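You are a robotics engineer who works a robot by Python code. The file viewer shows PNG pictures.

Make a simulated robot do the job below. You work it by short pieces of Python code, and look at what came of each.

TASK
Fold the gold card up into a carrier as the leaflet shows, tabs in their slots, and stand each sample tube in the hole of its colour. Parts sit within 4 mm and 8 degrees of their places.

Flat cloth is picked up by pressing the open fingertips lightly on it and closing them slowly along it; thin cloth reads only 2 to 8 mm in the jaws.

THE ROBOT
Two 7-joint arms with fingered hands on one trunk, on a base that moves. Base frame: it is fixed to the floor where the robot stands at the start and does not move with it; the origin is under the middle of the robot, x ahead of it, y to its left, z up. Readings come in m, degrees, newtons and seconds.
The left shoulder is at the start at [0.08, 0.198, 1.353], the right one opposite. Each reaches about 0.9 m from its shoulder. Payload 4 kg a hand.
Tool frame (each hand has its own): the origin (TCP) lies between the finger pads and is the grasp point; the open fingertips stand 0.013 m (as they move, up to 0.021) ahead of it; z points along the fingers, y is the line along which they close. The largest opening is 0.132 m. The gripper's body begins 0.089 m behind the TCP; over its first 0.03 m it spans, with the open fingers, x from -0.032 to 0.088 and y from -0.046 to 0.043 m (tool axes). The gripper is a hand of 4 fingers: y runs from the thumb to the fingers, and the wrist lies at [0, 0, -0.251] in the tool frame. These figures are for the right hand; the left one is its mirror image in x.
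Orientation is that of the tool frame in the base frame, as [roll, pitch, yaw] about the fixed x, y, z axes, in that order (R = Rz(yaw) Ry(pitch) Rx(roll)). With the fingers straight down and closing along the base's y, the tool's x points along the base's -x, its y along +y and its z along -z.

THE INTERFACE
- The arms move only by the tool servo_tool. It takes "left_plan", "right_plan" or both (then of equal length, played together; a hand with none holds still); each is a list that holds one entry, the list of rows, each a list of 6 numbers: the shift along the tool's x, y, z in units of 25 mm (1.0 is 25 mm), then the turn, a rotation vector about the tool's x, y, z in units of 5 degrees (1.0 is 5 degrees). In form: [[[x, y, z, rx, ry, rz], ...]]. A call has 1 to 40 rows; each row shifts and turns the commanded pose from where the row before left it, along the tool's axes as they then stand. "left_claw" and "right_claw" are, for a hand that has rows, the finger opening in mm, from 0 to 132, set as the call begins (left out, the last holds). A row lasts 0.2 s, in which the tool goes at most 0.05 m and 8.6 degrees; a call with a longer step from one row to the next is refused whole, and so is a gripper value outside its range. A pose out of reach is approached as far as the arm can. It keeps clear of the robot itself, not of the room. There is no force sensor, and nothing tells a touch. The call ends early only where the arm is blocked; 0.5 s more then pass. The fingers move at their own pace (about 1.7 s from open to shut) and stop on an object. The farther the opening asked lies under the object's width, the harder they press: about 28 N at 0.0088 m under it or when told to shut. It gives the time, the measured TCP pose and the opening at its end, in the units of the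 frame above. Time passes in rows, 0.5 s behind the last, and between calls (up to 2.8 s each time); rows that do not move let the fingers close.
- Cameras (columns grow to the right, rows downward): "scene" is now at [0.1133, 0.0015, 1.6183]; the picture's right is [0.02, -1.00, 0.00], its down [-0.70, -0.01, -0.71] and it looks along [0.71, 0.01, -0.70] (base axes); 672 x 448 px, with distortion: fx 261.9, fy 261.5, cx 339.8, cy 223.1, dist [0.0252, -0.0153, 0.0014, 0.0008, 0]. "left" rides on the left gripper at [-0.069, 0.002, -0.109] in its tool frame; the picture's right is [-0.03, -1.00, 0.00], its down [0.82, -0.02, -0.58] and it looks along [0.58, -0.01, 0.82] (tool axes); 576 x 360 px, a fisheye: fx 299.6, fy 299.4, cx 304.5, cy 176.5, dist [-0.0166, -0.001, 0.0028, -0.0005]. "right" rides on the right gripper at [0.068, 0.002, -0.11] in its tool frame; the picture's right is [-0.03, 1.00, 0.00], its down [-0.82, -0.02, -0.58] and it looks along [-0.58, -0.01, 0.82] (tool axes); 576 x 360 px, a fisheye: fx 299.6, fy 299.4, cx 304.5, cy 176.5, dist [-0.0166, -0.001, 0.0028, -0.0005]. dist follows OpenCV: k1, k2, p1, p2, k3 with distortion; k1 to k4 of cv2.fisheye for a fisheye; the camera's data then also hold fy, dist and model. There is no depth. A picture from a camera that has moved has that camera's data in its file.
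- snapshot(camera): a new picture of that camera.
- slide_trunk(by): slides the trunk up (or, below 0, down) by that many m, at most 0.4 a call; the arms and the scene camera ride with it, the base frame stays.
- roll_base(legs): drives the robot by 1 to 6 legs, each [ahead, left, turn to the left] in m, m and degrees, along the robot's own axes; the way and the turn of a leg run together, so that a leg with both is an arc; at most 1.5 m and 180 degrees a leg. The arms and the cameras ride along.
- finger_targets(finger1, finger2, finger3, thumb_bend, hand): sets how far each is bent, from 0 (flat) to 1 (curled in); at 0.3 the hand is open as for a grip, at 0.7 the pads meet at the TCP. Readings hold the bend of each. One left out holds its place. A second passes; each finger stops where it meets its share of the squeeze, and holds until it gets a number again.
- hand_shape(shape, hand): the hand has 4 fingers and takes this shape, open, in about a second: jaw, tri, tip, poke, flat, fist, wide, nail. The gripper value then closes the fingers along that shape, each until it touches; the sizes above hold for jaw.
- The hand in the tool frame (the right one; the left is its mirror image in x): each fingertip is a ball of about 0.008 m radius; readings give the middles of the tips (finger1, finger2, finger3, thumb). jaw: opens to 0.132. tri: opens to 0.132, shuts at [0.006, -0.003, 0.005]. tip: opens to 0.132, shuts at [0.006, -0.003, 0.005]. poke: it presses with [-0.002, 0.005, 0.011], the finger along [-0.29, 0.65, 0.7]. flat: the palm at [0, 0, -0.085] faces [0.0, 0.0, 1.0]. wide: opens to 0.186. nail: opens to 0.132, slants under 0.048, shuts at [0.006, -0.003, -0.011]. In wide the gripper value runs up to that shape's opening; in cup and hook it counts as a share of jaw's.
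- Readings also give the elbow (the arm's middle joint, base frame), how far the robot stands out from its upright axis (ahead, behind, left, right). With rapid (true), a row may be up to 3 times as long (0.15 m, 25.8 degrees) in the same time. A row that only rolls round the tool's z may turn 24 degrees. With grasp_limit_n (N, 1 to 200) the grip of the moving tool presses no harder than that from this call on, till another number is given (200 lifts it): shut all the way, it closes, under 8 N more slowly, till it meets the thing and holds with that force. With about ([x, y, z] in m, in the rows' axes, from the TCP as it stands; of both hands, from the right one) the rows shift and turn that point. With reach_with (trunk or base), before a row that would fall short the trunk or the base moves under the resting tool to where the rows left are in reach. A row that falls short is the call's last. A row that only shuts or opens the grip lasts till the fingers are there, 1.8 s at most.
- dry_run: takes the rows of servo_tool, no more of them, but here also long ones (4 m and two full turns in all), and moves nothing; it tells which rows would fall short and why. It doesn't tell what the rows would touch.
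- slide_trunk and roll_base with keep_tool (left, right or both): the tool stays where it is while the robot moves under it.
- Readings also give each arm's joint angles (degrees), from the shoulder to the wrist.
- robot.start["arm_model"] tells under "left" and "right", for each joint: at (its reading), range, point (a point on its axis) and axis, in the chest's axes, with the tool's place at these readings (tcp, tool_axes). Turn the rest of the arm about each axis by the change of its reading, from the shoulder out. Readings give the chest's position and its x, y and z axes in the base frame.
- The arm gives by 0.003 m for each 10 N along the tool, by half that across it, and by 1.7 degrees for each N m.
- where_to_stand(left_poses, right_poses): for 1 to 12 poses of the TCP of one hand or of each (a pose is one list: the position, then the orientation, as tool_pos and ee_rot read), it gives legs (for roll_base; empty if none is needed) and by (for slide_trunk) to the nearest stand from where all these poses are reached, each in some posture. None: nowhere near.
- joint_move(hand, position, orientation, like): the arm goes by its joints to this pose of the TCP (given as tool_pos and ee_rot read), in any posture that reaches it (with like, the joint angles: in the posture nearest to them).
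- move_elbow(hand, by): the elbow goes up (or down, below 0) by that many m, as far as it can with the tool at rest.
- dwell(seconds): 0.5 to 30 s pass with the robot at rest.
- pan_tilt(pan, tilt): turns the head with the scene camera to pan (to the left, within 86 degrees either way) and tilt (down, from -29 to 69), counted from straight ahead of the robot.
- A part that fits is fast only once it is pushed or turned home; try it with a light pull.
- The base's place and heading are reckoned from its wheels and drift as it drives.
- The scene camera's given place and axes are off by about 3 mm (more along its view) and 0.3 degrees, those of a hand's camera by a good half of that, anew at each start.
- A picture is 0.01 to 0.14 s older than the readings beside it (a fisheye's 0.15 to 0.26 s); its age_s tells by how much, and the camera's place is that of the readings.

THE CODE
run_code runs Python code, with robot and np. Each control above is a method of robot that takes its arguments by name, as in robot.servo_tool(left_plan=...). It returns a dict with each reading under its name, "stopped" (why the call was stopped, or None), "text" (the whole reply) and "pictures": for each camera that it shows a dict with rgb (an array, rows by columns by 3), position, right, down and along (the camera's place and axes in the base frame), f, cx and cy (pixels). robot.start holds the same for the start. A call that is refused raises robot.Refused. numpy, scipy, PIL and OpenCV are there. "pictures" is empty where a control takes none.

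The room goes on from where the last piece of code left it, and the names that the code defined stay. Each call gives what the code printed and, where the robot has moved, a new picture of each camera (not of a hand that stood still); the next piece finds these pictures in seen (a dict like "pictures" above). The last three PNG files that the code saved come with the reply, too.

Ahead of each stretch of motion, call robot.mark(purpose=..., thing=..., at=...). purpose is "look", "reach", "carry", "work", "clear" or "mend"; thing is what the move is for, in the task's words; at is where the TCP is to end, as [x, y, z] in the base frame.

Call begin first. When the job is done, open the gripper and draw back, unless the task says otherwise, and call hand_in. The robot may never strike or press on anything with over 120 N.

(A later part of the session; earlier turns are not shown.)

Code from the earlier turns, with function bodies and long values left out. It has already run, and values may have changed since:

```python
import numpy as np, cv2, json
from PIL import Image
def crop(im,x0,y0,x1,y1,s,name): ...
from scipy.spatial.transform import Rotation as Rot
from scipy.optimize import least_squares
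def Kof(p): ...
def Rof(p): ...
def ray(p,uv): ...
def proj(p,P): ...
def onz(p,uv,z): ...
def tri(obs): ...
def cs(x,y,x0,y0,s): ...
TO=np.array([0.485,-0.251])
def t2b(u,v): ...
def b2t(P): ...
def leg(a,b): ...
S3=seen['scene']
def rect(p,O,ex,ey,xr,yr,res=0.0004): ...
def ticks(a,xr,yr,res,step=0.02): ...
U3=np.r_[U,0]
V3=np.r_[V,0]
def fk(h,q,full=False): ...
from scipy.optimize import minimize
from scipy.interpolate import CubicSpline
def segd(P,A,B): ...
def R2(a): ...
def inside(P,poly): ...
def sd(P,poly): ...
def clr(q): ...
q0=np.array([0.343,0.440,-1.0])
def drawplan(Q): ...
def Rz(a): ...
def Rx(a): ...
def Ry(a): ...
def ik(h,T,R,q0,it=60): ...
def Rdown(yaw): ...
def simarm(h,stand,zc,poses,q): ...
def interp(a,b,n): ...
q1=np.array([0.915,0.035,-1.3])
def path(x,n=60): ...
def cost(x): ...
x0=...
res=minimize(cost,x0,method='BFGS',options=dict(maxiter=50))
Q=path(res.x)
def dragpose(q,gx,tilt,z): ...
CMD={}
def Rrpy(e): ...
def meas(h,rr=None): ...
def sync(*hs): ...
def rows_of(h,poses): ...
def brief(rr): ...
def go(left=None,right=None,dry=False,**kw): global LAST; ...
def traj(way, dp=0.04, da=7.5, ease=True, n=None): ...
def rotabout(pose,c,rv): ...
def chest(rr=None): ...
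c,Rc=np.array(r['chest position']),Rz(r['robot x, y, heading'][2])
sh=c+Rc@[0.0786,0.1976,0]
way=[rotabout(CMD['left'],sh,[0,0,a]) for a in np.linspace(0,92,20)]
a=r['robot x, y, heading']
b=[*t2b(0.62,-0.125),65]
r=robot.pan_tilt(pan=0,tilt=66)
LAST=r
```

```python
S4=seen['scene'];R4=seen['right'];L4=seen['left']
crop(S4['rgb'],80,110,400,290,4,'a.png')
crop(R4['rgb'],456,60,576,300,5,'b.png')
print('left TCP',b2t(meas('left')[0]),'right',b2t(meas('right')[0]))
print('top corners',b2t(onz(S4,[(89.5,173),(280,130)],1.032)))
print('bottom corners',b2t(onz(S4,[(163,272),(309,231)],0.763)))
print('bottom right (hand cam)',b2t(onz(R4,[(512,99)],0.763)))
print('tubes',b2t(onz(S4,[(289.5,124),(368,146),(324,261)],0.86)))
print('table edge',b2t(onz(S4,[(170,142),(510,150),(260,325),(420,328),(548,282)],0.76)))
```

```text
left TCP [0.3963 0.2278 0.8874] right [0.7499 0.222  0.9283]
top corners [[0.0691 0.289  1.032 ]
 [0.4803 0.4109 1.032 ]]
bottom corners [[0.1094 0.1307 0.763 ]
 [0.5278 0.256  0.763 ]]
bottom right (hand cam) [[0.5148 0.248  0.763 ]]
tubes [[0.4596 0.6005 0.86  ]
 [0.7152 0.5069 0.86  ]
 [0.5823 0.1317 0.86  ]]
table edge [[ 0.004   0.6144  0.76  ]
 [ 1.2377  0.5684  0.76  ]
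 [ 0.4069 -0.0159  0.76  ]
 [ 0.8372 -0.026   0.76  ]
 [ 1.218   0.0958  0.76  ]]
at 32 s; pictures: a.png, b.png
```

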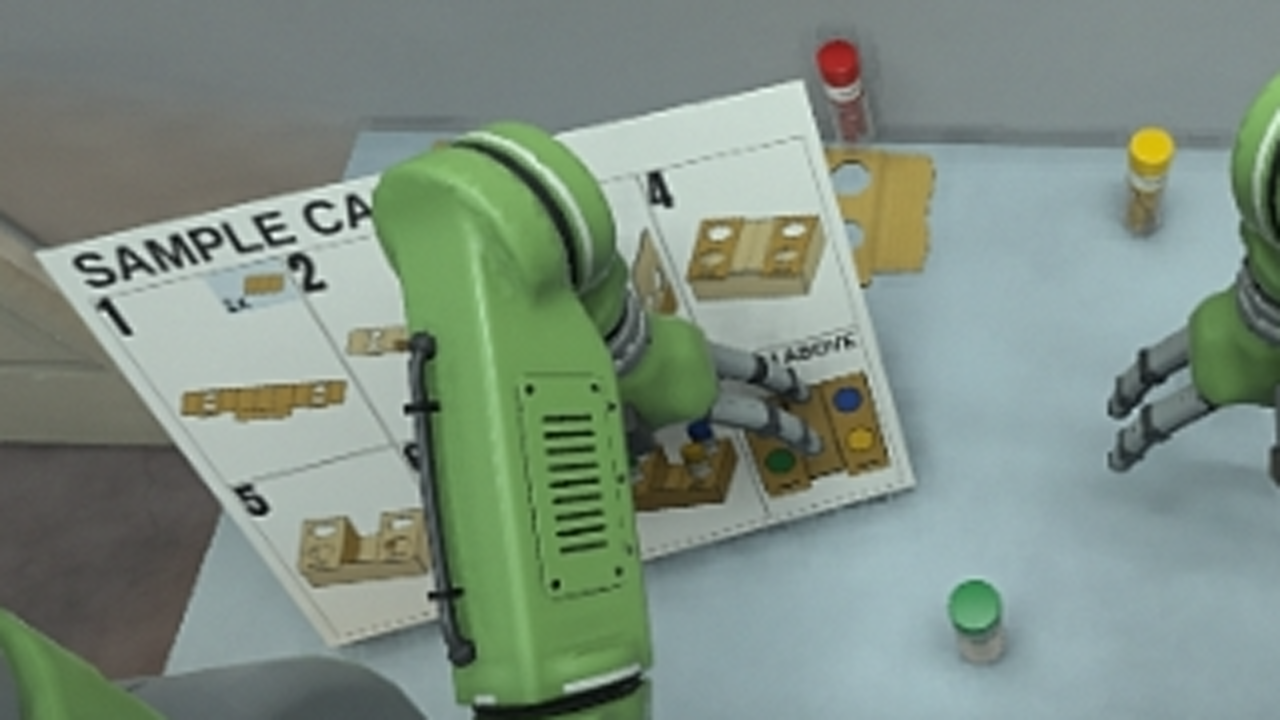

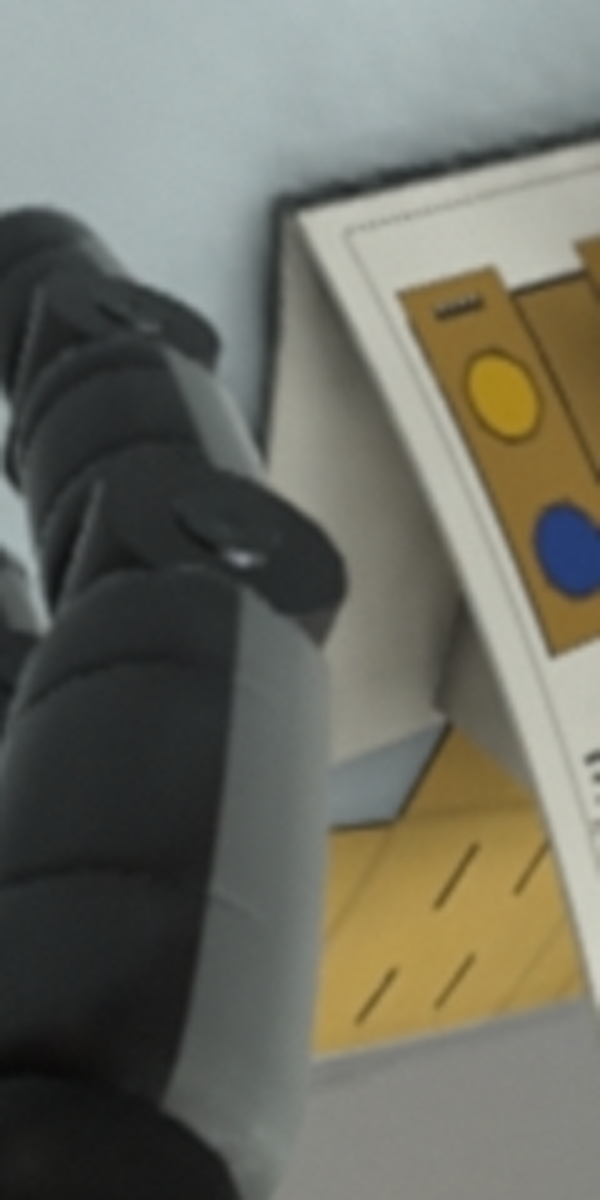

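```python
X,e=tri([(S4,cs(914,486,80,110,4)),(R4,cs(298,213,456,60,5))]);print('bottom right',b2t(X),e)
X,e=tri([(S4,cs(861,440,80,110,4)),(R4,cs(503,394,456,60,5))]);print('yellow dot',b2t(X),e)
X,e=tri([(S4,cs(848,399,80,110,4)),(R4,cs(572,548,456,60,5))]);print('blue dot',b2t(X),e)
X,e=tri([(S4,(368,146)),(R4,(341,325))]);print('yellow tube',b2t(X),e)
# rectangle fit
uv=np.array([cs(38,253,80,110,4),cs(803,79,80,110,4),cs(914,486,80,110,4),cs(333,646,80,110,4)])
def boardpts(x,W=0.431,H=0.311):
    R=Rz(x[3])@Ry(x[5])@Rx(x[4]);return x[:3]+np.array([[-W/2,H,0],[W/2,H,0],[W/2,0,0],[-W/2,0,0]])@R.T
f=least_squares(lambda x:(proj(S4,boardpts(x))-uv).ravel(),[*t2b(0.32,0.19),0.76,-9,60,0]);print(f.x,f.fun,b2t(boardpts(f.x)))
uv3=np.array([cs(74,64,262,195,9),cs(1278,67,262,195,9)])
print(b2t(onz(S3,uv3,1.032)))
p,R=meas('left');print(b2t(p+np.array(r['left_fingertips'])@R.T))
Image.fromarray(cv2.resize(L4['rgb'],None,fx=2.4,fy=2.4,interpolation=cv2.INTER_CUBIC)).save('a.png')
crop(S4['rgb'],265,110,335,190,12,'b.png')
```

```text
bottom right [0.5282 0.2447 0.7862] [array([0. , 0.4]), array([0.1, 1.2])]
yellow dot [0.4941 0.2619 0.8322] [array([-0. ,  0.5]), array([-0.1,  1.4])]
blue dot [0.4884 0.28   0.8621] [array([-0.1,  0.5]), array([-0.2,  1.4])]
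yellow tube [0.7143 0.4979 0.8711] [array([ 0.2, -0.1]), array([ 0.5, -0.3])]
[ 0.8562 -0.211   0.7673 -8.2751 57.7512  0.3788] [-0.1366 -0.3935 -0.1873  0.3981  0.1554 -0.2296  0.2499  0.2512] [[0.0671 0.2906 1.0317]
 [0.4798 0.4146 1.0289]
 [0.5259 0.2552 0.7658]
 [0.1132 0.1311 0.7687]]
[[0.0483 0.2335 1.032 ]
 [0.4787 0.2219 1.032 ]]
[[0.3211 0.2228 0.879 ]
 [0.3305 0.1885 0.879 ]
 [0.4724 0.2329 0.8856]
 [0.4618 0.2702 0.8864]]
at 32 s; pictures: a.png, b.png
```

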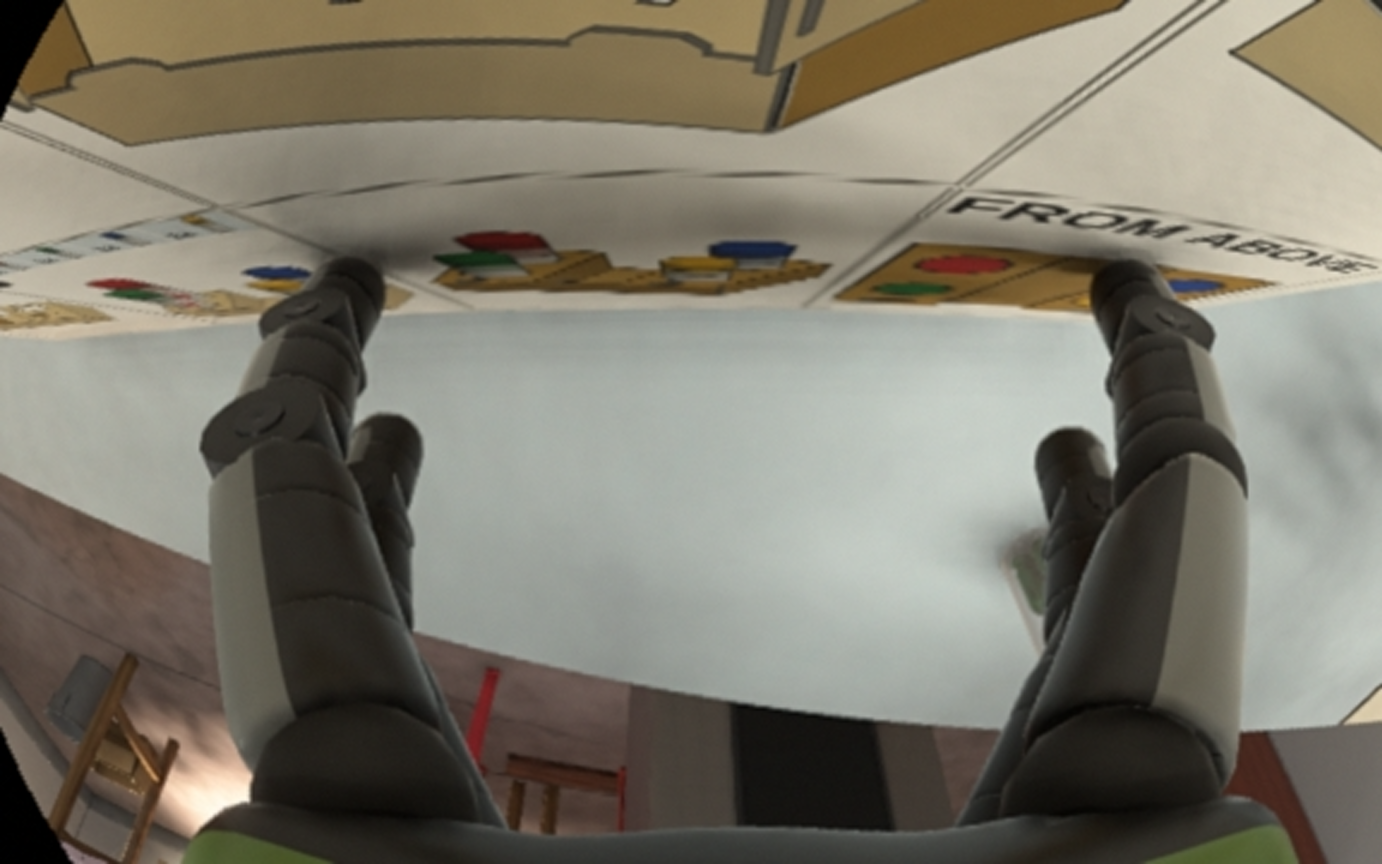

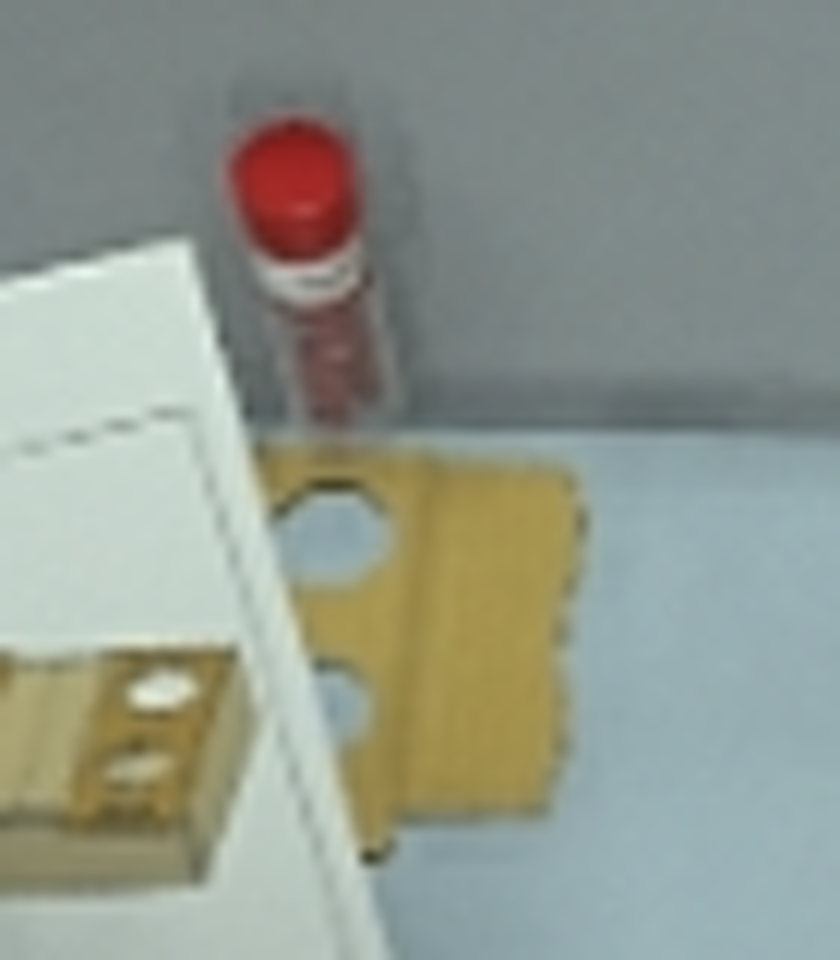

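```python
def tb(u,v,z): return np.r_[t2b(u,v),z]
RT=Rz(-25.0)
def tv(*d): return RT@np.array(d,float)
p,R=CMD['left']
d=tv(0.28*0.87,-0.96*0.87,0.45)
plan=[(p+d*s,R) for s in (0.003,0.007,0.012,0.019,0.028,0.04,0.055,0.065)]
rr=go(left=plan,dry=True);print({k:v for k,v in rr.items() if k not in('text','pictures')})
```

```text
every row is in reach
left fingertips at the last pose, as now bent (base frame): [[0.862, -0.238, 0.907], [0.858, -0.274, 0.907], [1.005, -0.29, 0.911], [1.011, -0.251, 0.911]]
{'stopped': None, 'every row is in reach': '', 'left fingertips at the last pose, as now bent (base frame)': [[0.862, -0.238, 0.907], [0.858, -0.274, 0.907], [1.005, -0.29, 0.911], [1.011, -0.251, 0.911]]}
at 32 s; pictures: scene
```

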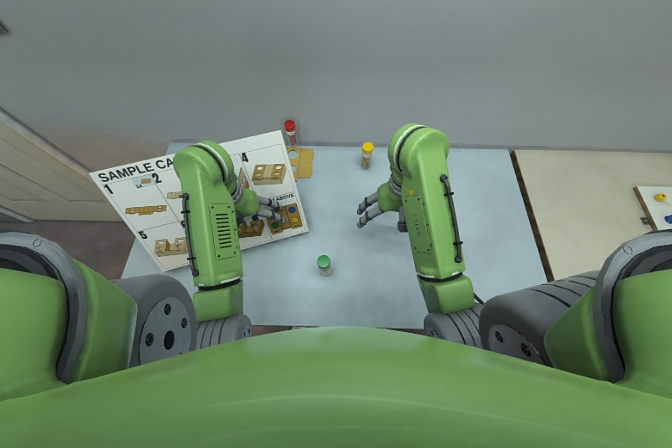

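```python
class Short(Exception): pass
def go(left=None,right=None,dry=False,check=True,**kw):
    global LAST
    pl={h:list(v) for h,v in(('left',left),('right',right)) if v is not None}
    n=max(len(v) for v in pl.values())
    for v in pl.values(): v+= [v[-1]]*(n-len(v))
    args={h+'_plan':[rows_of(h,v)] for h,v in pl.items()}
    if dry or check:
        rr=robot.dry_run(**args)
        if dry: print(rr['text']);return rr
        if 'every row is in reach' not in rr['text'] or 'short' in rr['text']:
            print(rr['text']);raise Short('dry run')
    rr=robot.servo_tool(**args,**kw)
    for h,v in pl.items(): CMD[h]=(np.array(v[-1][0]),v[-1][1])
    LAST=rr;brief(rr)
    extra=[l for l in rr['text'].split('\n') if not l.startswith(('time_s','left_','right_','trunk travel','robot x','stands out','chest','head pan'))]
    if extra: print('NOTE',extra)
    for h in pl:
        p,R=meas(h)
        if rr['stopped'] or np.linalg.norm(p-CMD[h][0])>0.012 or Rot.from_matrix(R@CMD[h][1].T).magnitude()>np.radians(6): raise Short(h+' did not arrive')
    return rr
robot.mark(purpose="mend",thing="leaflet",at=plan[-1][0].tolist())
r=go(left=plan)
```

```text
t 33.8 stopped None
  left pos [ 0.9342 -0.2645  0.9134] err mm [ 2.4  3.4 -3.2] deg [-0.2  0.9  1.6] w 0.1313 q [4.7, -63.7, 85.2, 94.0, 116.7, 153.6, -139.9]
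  right pos [ 1.2587 -0.3649  0.928 ] err mm [ 0.2  1.8 -0.3] deg [-0.2  0.1  0.2] w 0.132 q [-13.8, -49.1, 89.2, 78.0, 105.8, 163.9, 29.5]
NOTE ["left joints allow a turn about the tool's z of: [30.0, -320.0]"]
at 34 s; pictures: scene, left
```

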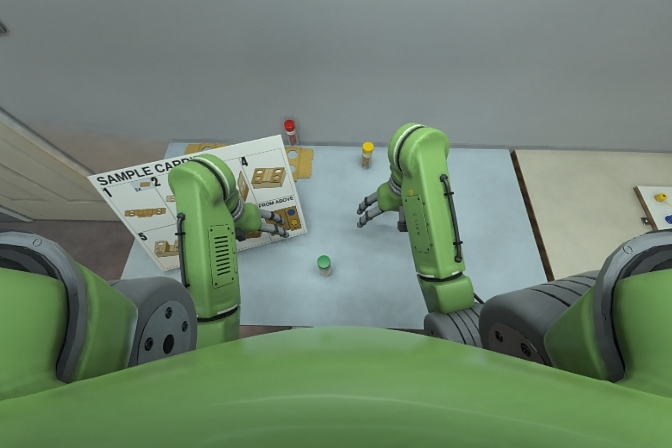

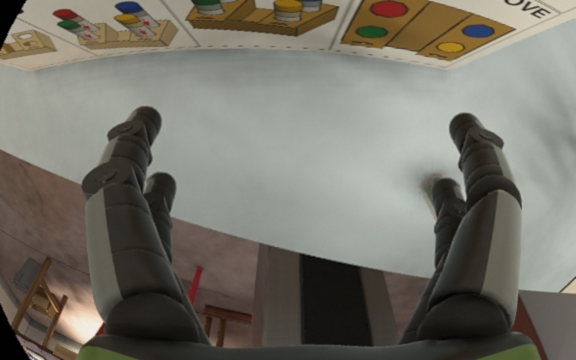

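```python
sync()
S5=seen['scene'];L5=seen['left']
crop(S5['rgb'],80,110,400,290,4,'a.png')
xr=(-0.05,0.85);yr=(-0.06,0.68)
Image.fromarray(ticks(rect(S5,[*TO,0.7615],U3,V3,xr,yr,0.0007),xr,yr,0.0007,0.05)).save('b.png')
Image.fromarray(ticks(rect(S3,[*TO,0.7615],U3,V3,xr,yr,0.0007),xr,yr,0.0007,0.05)).save('c.png')
print(b2t(onz(L5,[(447,69),(35,71)],0.762)))
```

```text
[[0.5411 0.2346 0.762 ]
 [0.1125 0.1094 0.762 ]]
at 34 s; pictures: a.png, b.png, c.png
```

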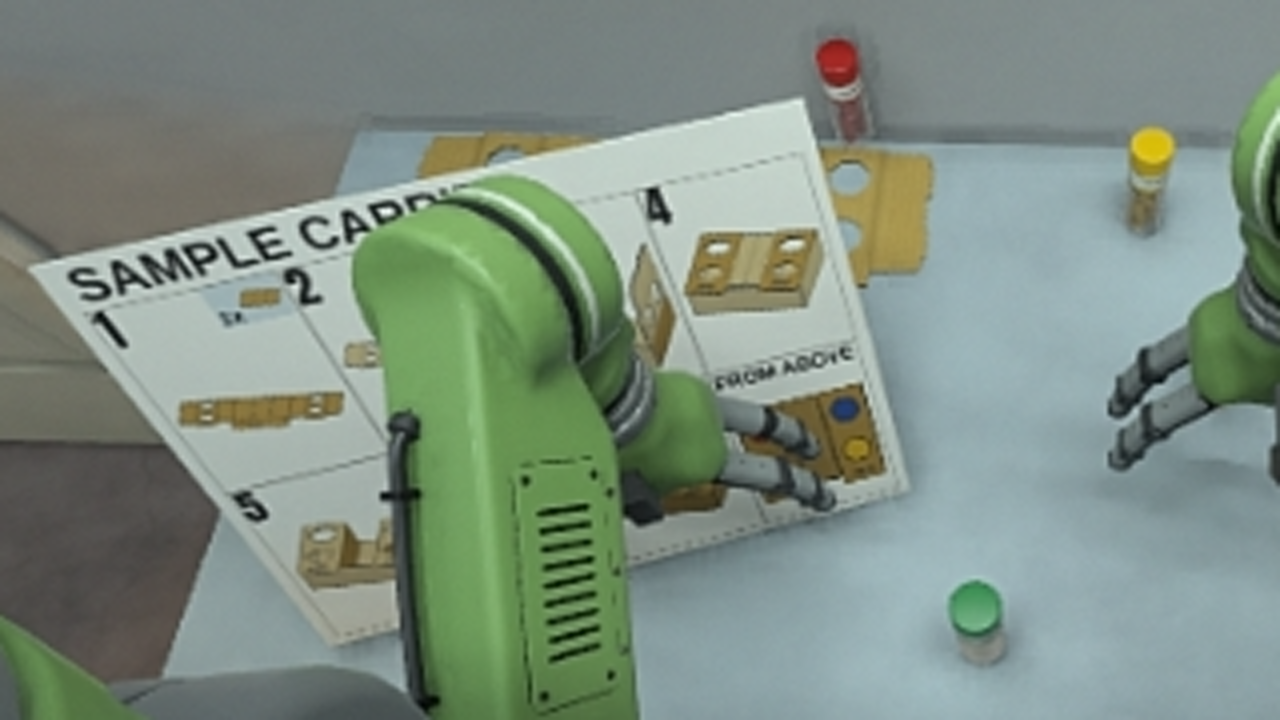

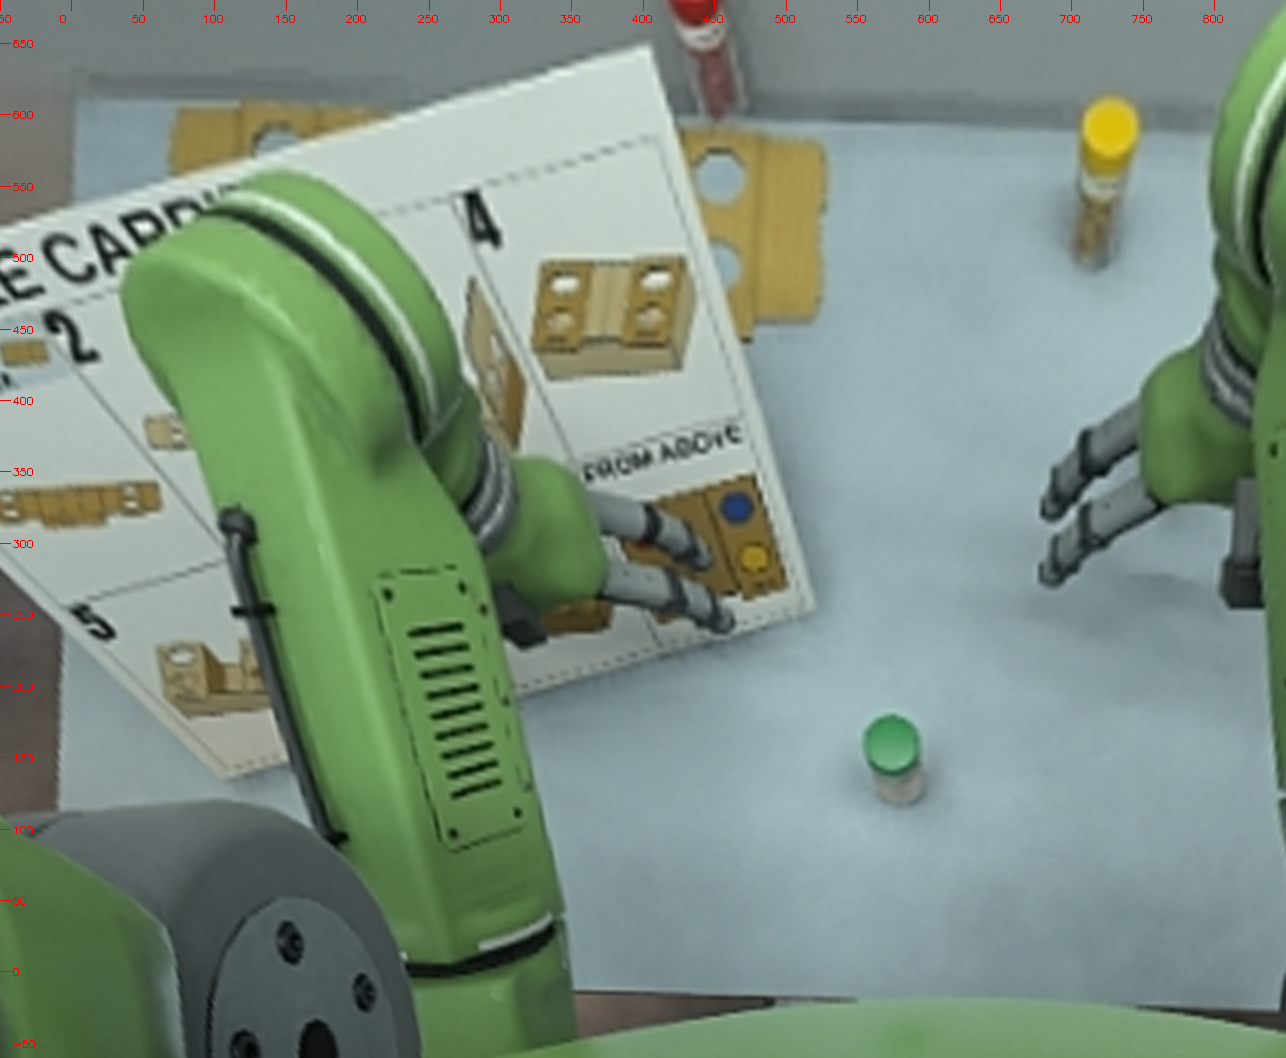

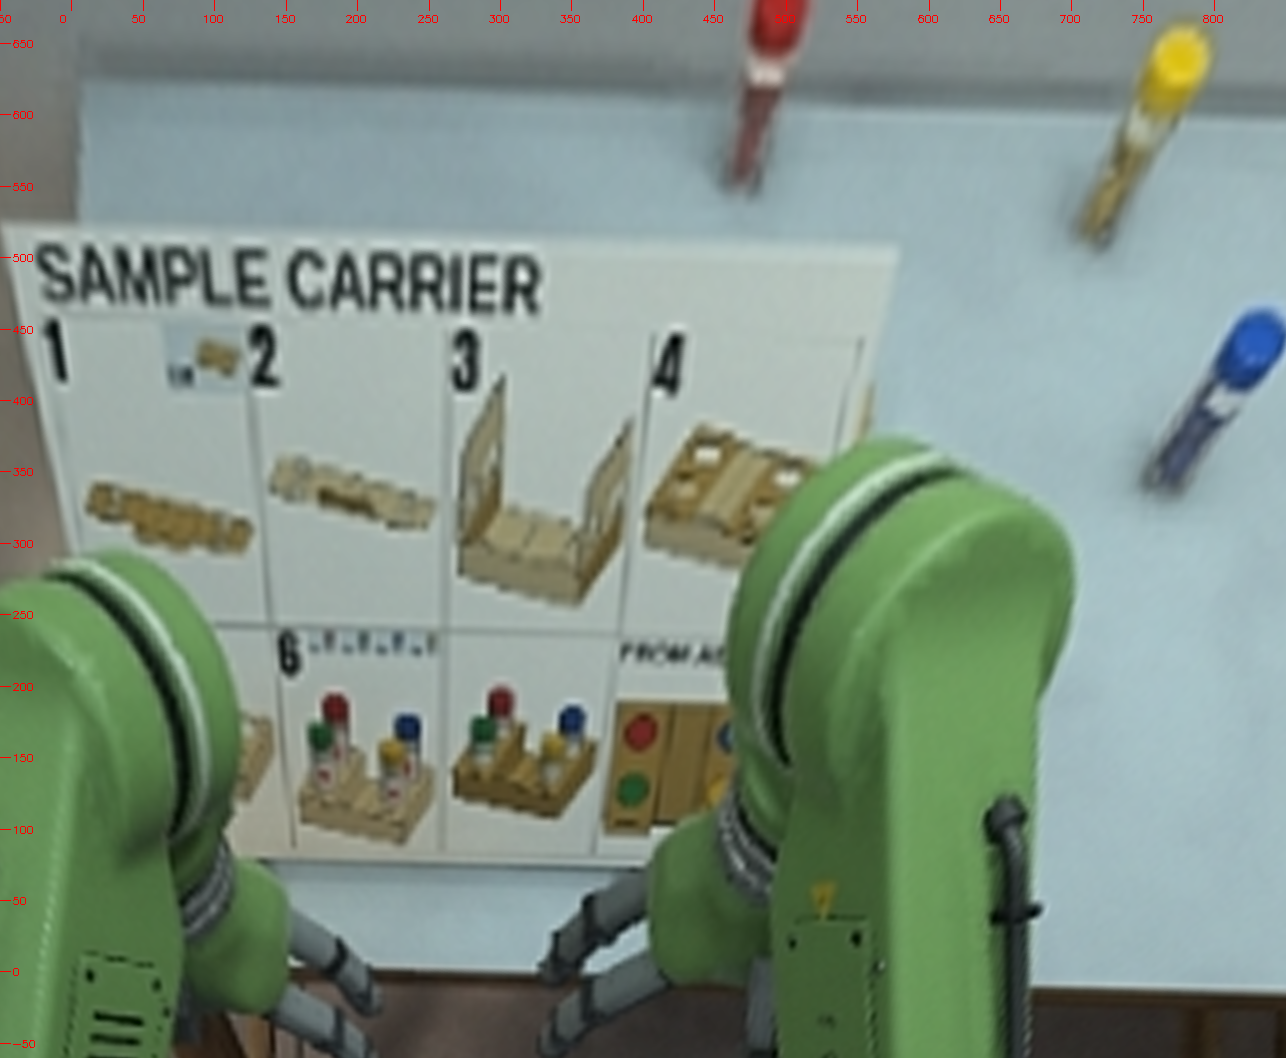

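```python
R5=robot.snapshot(camera='right')['pictures']['right']
crop(R5['rgb'],456,0,576,300,4,'a.png')
crop(L5['rgb'],330,0,576,230,5,'b.png')
crop(S5['rgb'],250,130,400,290,7,'c.png')
for p in (S5,L5,R5): print(b2t(p['position']),p['along'],p['age_s'])
```

```text
[ 0.6215 -0.0523  1.5207] [ 0.1735  0.3658 -0.9144] 0.138
[0.3855 0.2404 1.022 ] [-0.0244 -0.5739 -0.8186] 0.228
[0.7485 0.1557 1.0373] [ 0.2604  0.5141 -0.8173] 0.187
at 34 s; pictures: a.png, b.png, c.png
```

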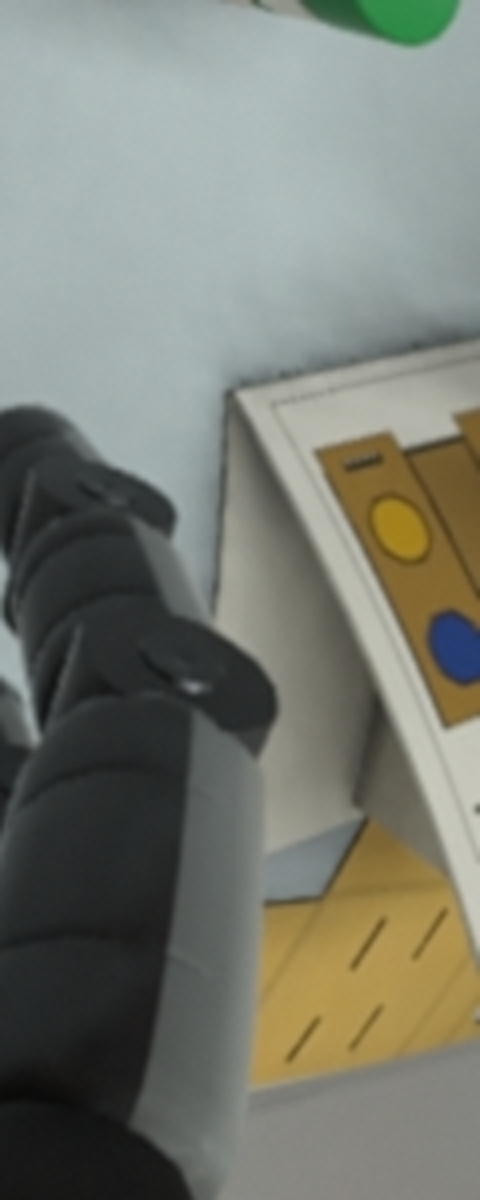

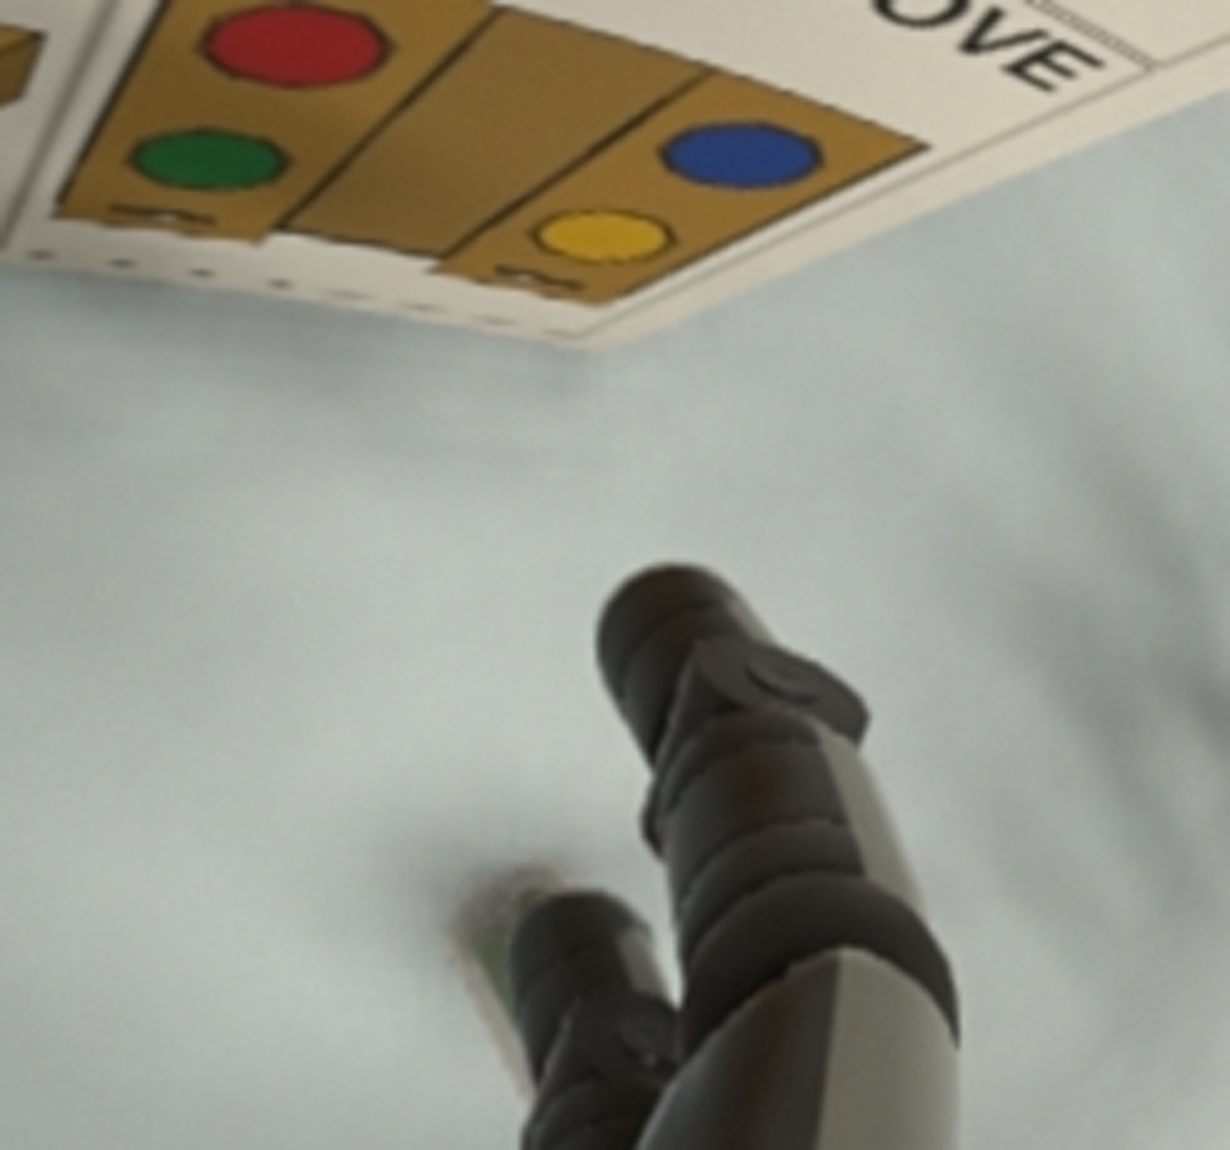

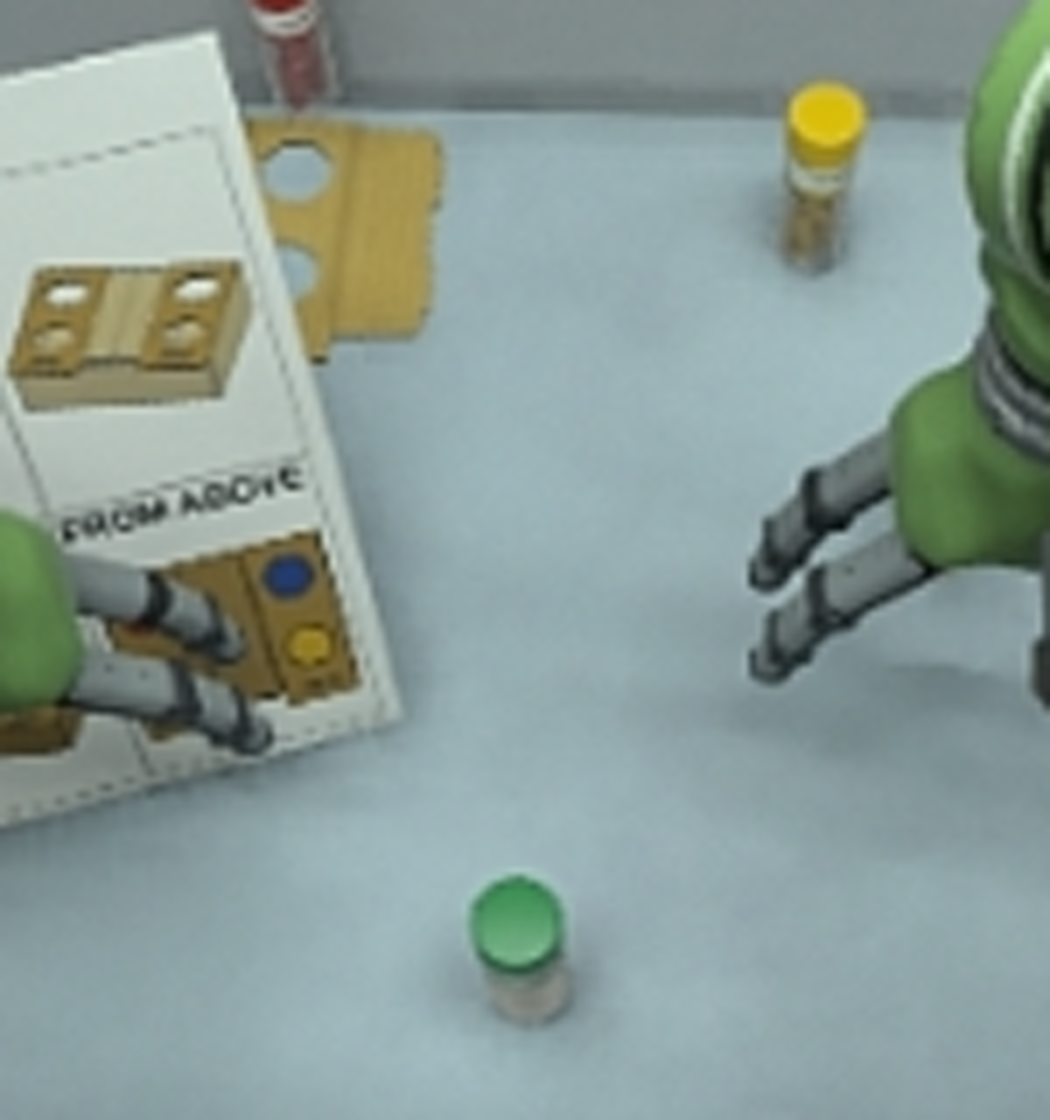

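```python
cS=lambda x,y:cs(x,y,250,130,7);cL=lambda x,y:cs(x,y,330,0,5);cR=lambda x,y:cs(x,y,456,0,4)
for n,(a,b,c) in dict(corner=((402,721),(597,352),(235,393)),yellow=((309,646),(603,236),(400,528)),blue=((288,575),(741,154),(459,647))).items():
    o=[(S5,cS(*a)),(L5,cL(*b)),(R5,cR(*c))]
    for pr in((0,1),(0,2),(1,2),(0,1,2)):
        X,e=tri([o[i] for i in pr]);print(n,pr,b2t(X),e)
for h in('left','right'):
    p,R=meas(h);T=p+np.array(LAST[h+'_fingertips'])@R.T
    print(h,'in scene crop',((proj(S5,T)-[250,130]+.5)*7-.5).round(0).tolist())
    print(h,'own cam',proj(L5 if h=='left' else R5,T).round(1).tolist())
print((proj(L5,meas('left')[0]+np.array(LAST['left_fingertips'])@meas('left')[1].T)-[330,0]+.5)*5-.5)
```

```text
corner (0, 1) [0.5248 0.237  0.7949] [array([-0.3,  0.6]), array([ 1.8, -0.9])]
corner (0, 2) [0.5237 0.2436 0.7779] [array([0.1, 0.6]), array([0.1, 1.6])]
corner (1, 2) [0.5303 0.2373 0.785 ] [array([ 1.6, -1.7]), array([ 0.6, -1.8])]
corner (0, 1, 2) [0.5278 0.2387 0.7867] [array([1., 1.]), array([ 1.1, -3.8]), array([2.8, 0.2])]
yellow (0, 1) [0.4912 0.2528 0.8379] [array([-0.3,  0.6]), array([ 2.3, -1.3])]
yellow (0, 2) [0.4894 0.2591 0.824 ] [array([-0. ,  0.6]), array([-0.1,  1.6])]
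yellow (1, 2) [0.4958 0.2533 0.8287] [array([ 1.5, -1.5]), array([ 0.5, -1.5])]
yellow (0, 1, 2) [0.4935 0.2547 0.8302] [array([1. , 1.1]), array([ 0.8, -4.4]), array([2.3, 0.6])]
blue (0, 1) [0.4865 0.2697 0.8674] [array([-0.3,  0.9]), array([ 3.4, -2.2])]
blue (0, 2) [0.4847 0.2762 0.8555] [array([-0.1,  0.7]), array([-0.3,  2. ])]
blue (1, 2) [0.491  0.2701 0.859 ] [array([ 1.4, -1.3]), array([ 0.4, -1.3])]
blue (0, 1, 2) [0.4886 0.2717 0.8606] [array([0.9, 1.3]), array([ 1. , -5.1]), array([2. , 1.1])]
left in scene crop [[-174.0, 787.0], [-161.0, 880.0], [254.0, 742.0], [229.0, 655.0]]
left own cam [[146.1, 121.3], [160.2, 184.4], [447.2, 189.3], [466.1, 126.8]]
right in scene crop [[779.0, 670.0], [775.0, 579.0], [1182.0, 578.0], [1194.0, 668.0]]
right own cam [[466.6, 118.2], [450.7, 182.0], [167.3, 188.4], [147.9, 126.7]]
[[-917.2887  608.6006]
 [-846.9205  923.7884]
 [ 588.073   948.4098]
 [ 682.3591  635.961 ]]
at 34 s; pictures: none, as the robot has not moved
```

```python
TO=t2b(-0.014,-0.002);TA=np.radians(-26.75)
U=np.array([np.cos(TA),np.sin(TA)]);V=np.array([-np.sin(TA),np.cos(TA)]);U3=np.r_[U,0];V3=np.r_[V,0];RT=Rz(-26.75)
robot.mark(purpose="mend",thing="leaflet",at=tb(0.33,0.36,1.04).tolist())
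r=robot.slide_trunk(by=0.145);LAST=r;sync();brief(r);print(r['trunk travel left (down, up)'],r['chest position'])
```

```text
t 36.0 stopped None
  left pos [ 0.9335 -0.2646  1.0575] err mm [0. 0. 0.] deg [0. 0. 0.] w 0.1313 q [4.8, -65.0, 87.3, 93.1, 117.0, 153.3, -139.6]
  right pos [ 1.2592 -0.3664  1.0725] err mm [0. 0. 0.] deg [0. 0. 0.] w 0.132 q [-13.8, -50.2, 91.2, 76.8, 106.7, 162.9, 30.5]
[-0.837, 0.003] [0.988, -0.6415, 1.4219]
at 36 s; pictures: scene, right, left
```

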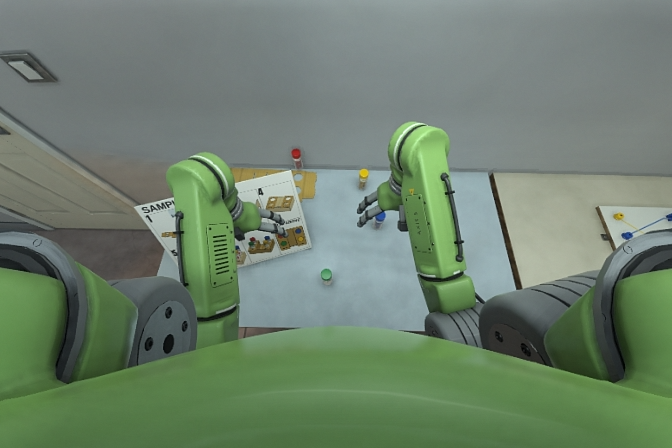

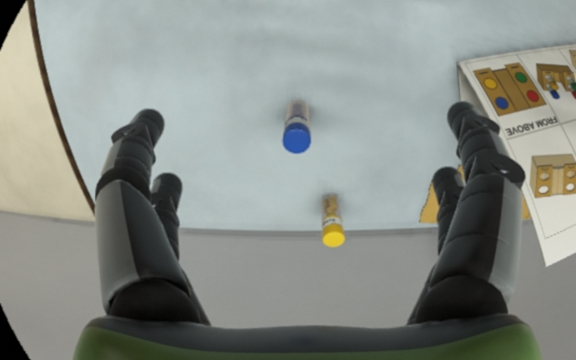

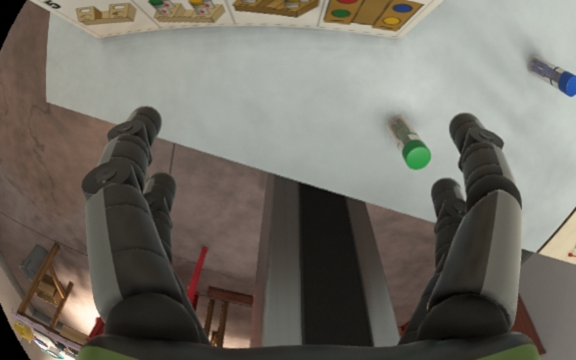

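```python
S6=seen['scene'];L6=seen['left'];R6=seen['right']
crop(S6['rgb'],125,135,405,300,5,'a.png')
crop(R6['rgb'],270,30,576,280,4,'b.png')
crop(L6['rgb'],30,0,576,190,2.5,'c.png')
```

```text
at 36 s; pictures: a.png, b.png, c.png
```

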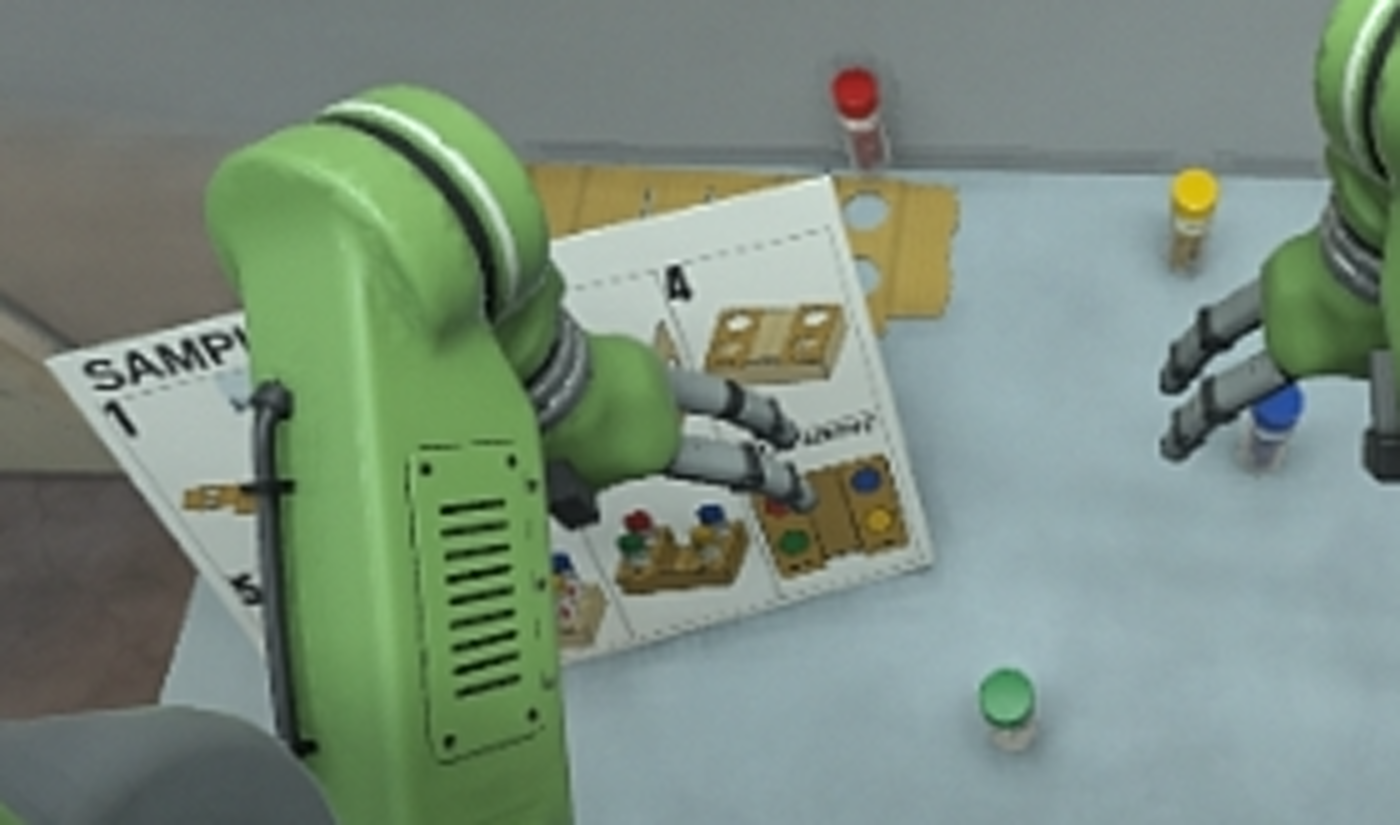

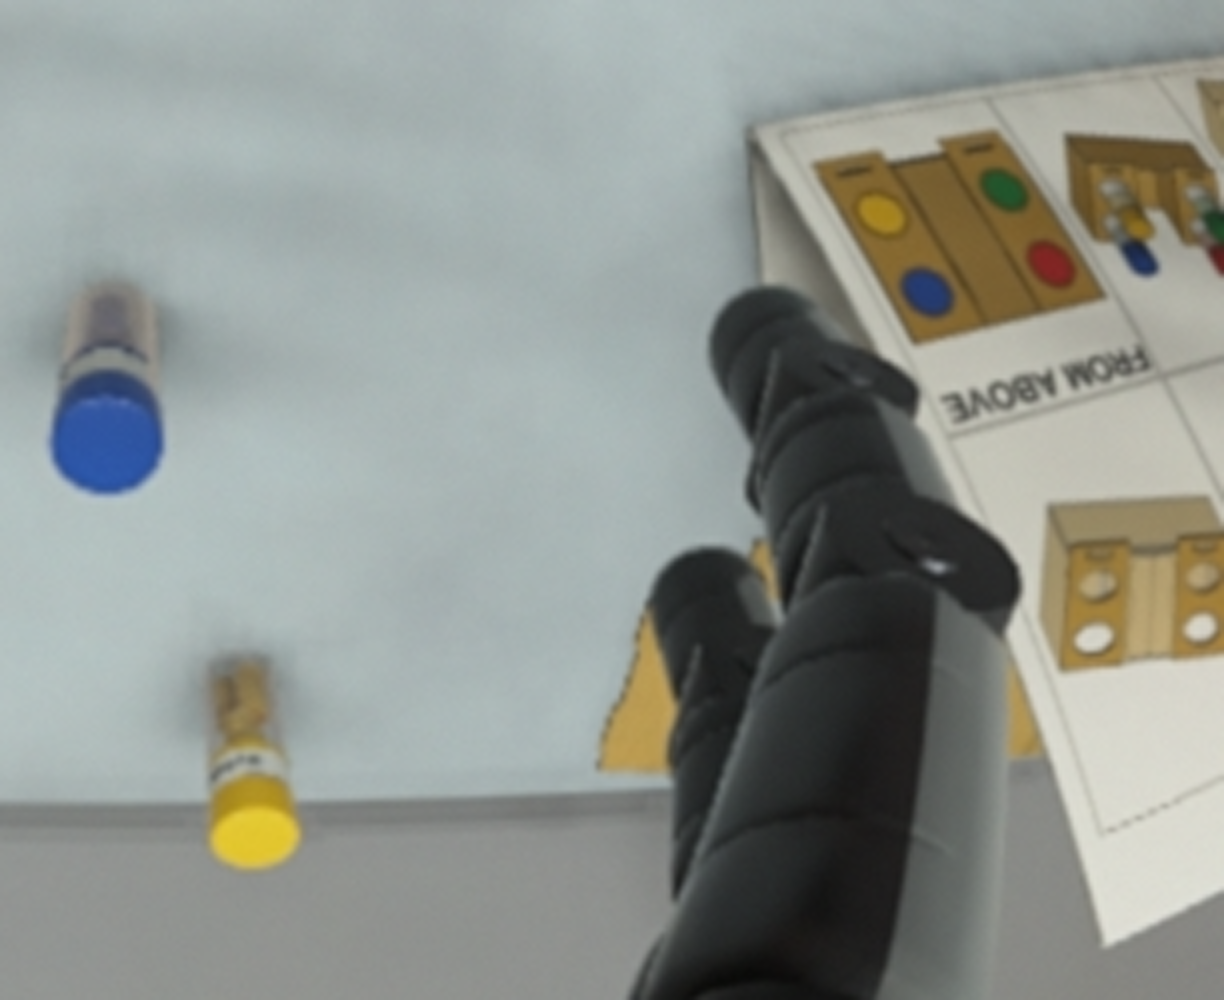

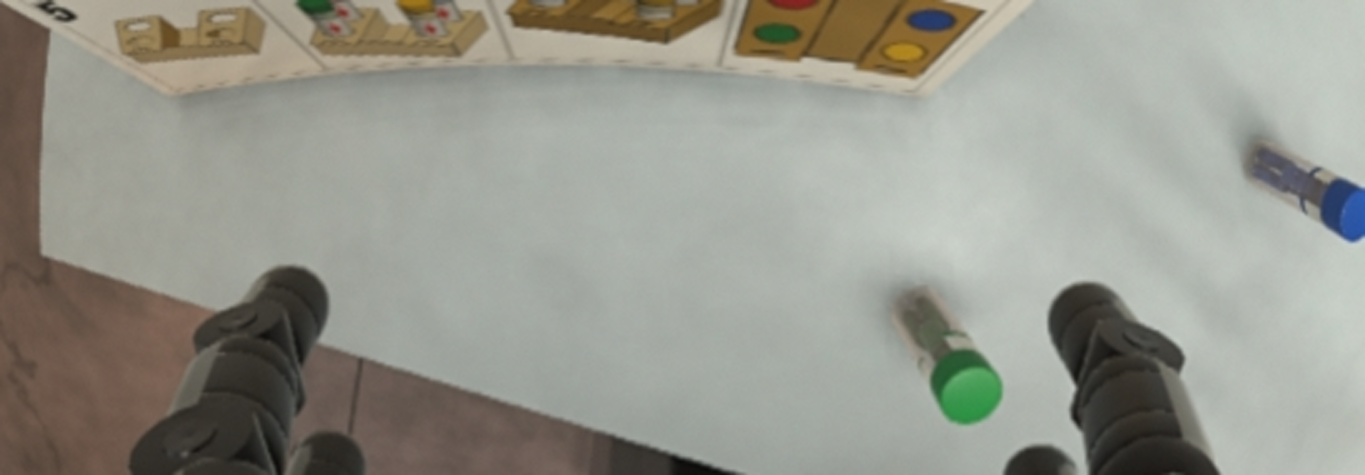

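```python
s6=lambda x,y:cs(x,y,125,135,5);r6=lambda x,y:cs(x,y,270,30,4);l6=lambda x,y:cs(x,y,30,0,2.5);s5=lambda x,y:cs(x,y,80,110,4)
for p,n in((S5,'scene'),(S6,'scene'),(L5,'left'),(L6,'left'),(R5,'right'),(R6,'right')): p['name']=n
OBS={
'corner':[(S5,cS(402,721)),(L5,cL(597,352)),(R5,cR(235,393)),(S6,s6(933,564)),(R6,r6(753,128)),(L6,l6(924,94))],
'ydot':[(S5,cS(309,646)),(L5,cL(603,236)),(R5,cR(400,528)),(S6,s6(879,520)),(R6,r6(881,213)),(L6,l6(903,52))],
'bdot':[(S5,cS(288,575)),(L5,cL(741,154)),(R5,cR(459,647)),(S6,s6(866,480)),(R6,r6(928,291)),(L6,l6(931,20))],
'gdot':[(L5,cL(210,159)),(S6,s6(793,543)),(R6,r6(1004,189)),(L6,l6(776,33))],
'rdot':[(L5,cL(296,45)),(R6,r6(1051,263))],
'topR':[(S5,cS(215,31)),(S6,s6(830,175)),(R6,r6(1105,946))],
'topL':[(S5,s5(28,266)),(S6,s6(45,359))],
'botL':[(S5,s5(333,646)),(L6,l6(176,95))],
'green':[(S5,cS(517,919)),(S6,s6(1007,694)),(L6,l6(971,394))],
'yellow':[(S5,cS(827,115)),(S6,s6(1195,189)),(R6,r6(255,837))],
'blue':[(S6,s6(1278,401)),(R6,r6(107,443)),(R5,(293.5,232))],
'red':[(S5,s5(837,56)),(S6,s6(855,86))],
'cardR':[(S5,cS(437,133)),(S6,s6(952,188)),(R6,r6(597,769))],
}
CAL={n:np.zeros(6) for n in('scene','left','right')}
def corr(p,x=None):
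    x=CAL[p['name']] if x is None else x
    R=Rof(p);R2_=Rot.from_rotvec(x[:3],degrees=True).as_matrix()@R
    q=dict(p);q['position']=p['position']+R.T@x[3:6]/1000;q['right'],q['down'],q['along']=R2_;return q
names=list(OBS);X0=np.array([tri(OBS[k])[0] for k in names]);cn=['scene','left','right']
def resid(z):
    c=z[:18].reshape(3,6);X=z[18:].reshape(-1,3);out=[]
    for k,P in zip(names,X):
        for p,uv in OBS[k]: out+=list((proj(corr(p,c[cn.index(p['name'])]),P)[0]-uv)/0.5)
    sig=np.array([[.3,.3,.3,3,3,5],[.3,.3,.3,2,2,3],[.3,.3,.3,2,2,3]])
    return np.r_[out,(c/sig).ravel()]
f=least_squares(resid,np.r_[np.zeros(18),X0.ravel()],x_scale='jac')
print(f.x[:18].reshape(3,6).round(2),np.sqrt(np.mean(f.fun[:-18]**2))*0.5)
PT={k:b2t(P) for k,P in zip(names,f.x[18:].reshape(-1,3))}
for k,P0_ in zip(names,X0): print(k,PT[k],b2t(P0_))
for n,c_ in zip(cn,f.x[:18].reshape(3,6)): CAL[n]=c_
```

```text
[[ 0.22 -0.33  0.15 -0.18  1.83  3.05]
 [ 0.36 -0.42 -0.09  1.03 -1.07 -0.35]
 [-0.05 -0.01  0.01  0.53  0.07 -3.23]] 0.2326699170775292
corner [0.5367 0.2554 0.7888] [0.5333 0.2578 0.7861]
ydot [0.5018 0.2699 0.832 ] [0.499  0.2724 0.8299]
bdot [0.4962 0.2866 0.8621] [0.4935 0.2891 0.8603]
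gdot [0.4466 0.2524 0.8324] [0.4437 0.254  0.8311]
rdot [0.4412 0.2689 0.8621] [0.4406 0.2697 0.8584]
topR [0.4927 0.3959 1.0466] [0.4859 0.4063 1.0411]
topL [0.0938 0.2733 1.0402] [0.0864 0.278  1.0445]
botL [0.1457 0.1294 0.7862] [0.1445 0.1321 0.7964]
green [0.5952 0.1438 0.8788] [0.5903 0.1466 0.882 ]
yellow [0.7131 0.5092 0.8785] [0.7112 0.531  0.8587]
blue [0.7655 0.3429 0.8805] [0.7654 0.3523 0.8692]
red [0.4599 0.6053 0.863 ] [0.4543 0.6124 0.8657]
cardR [0.5289 0.5755 0.7786] [0.52   0.5966 0.7598]
at 36 s; pictures: none, as the robot has not moved
```

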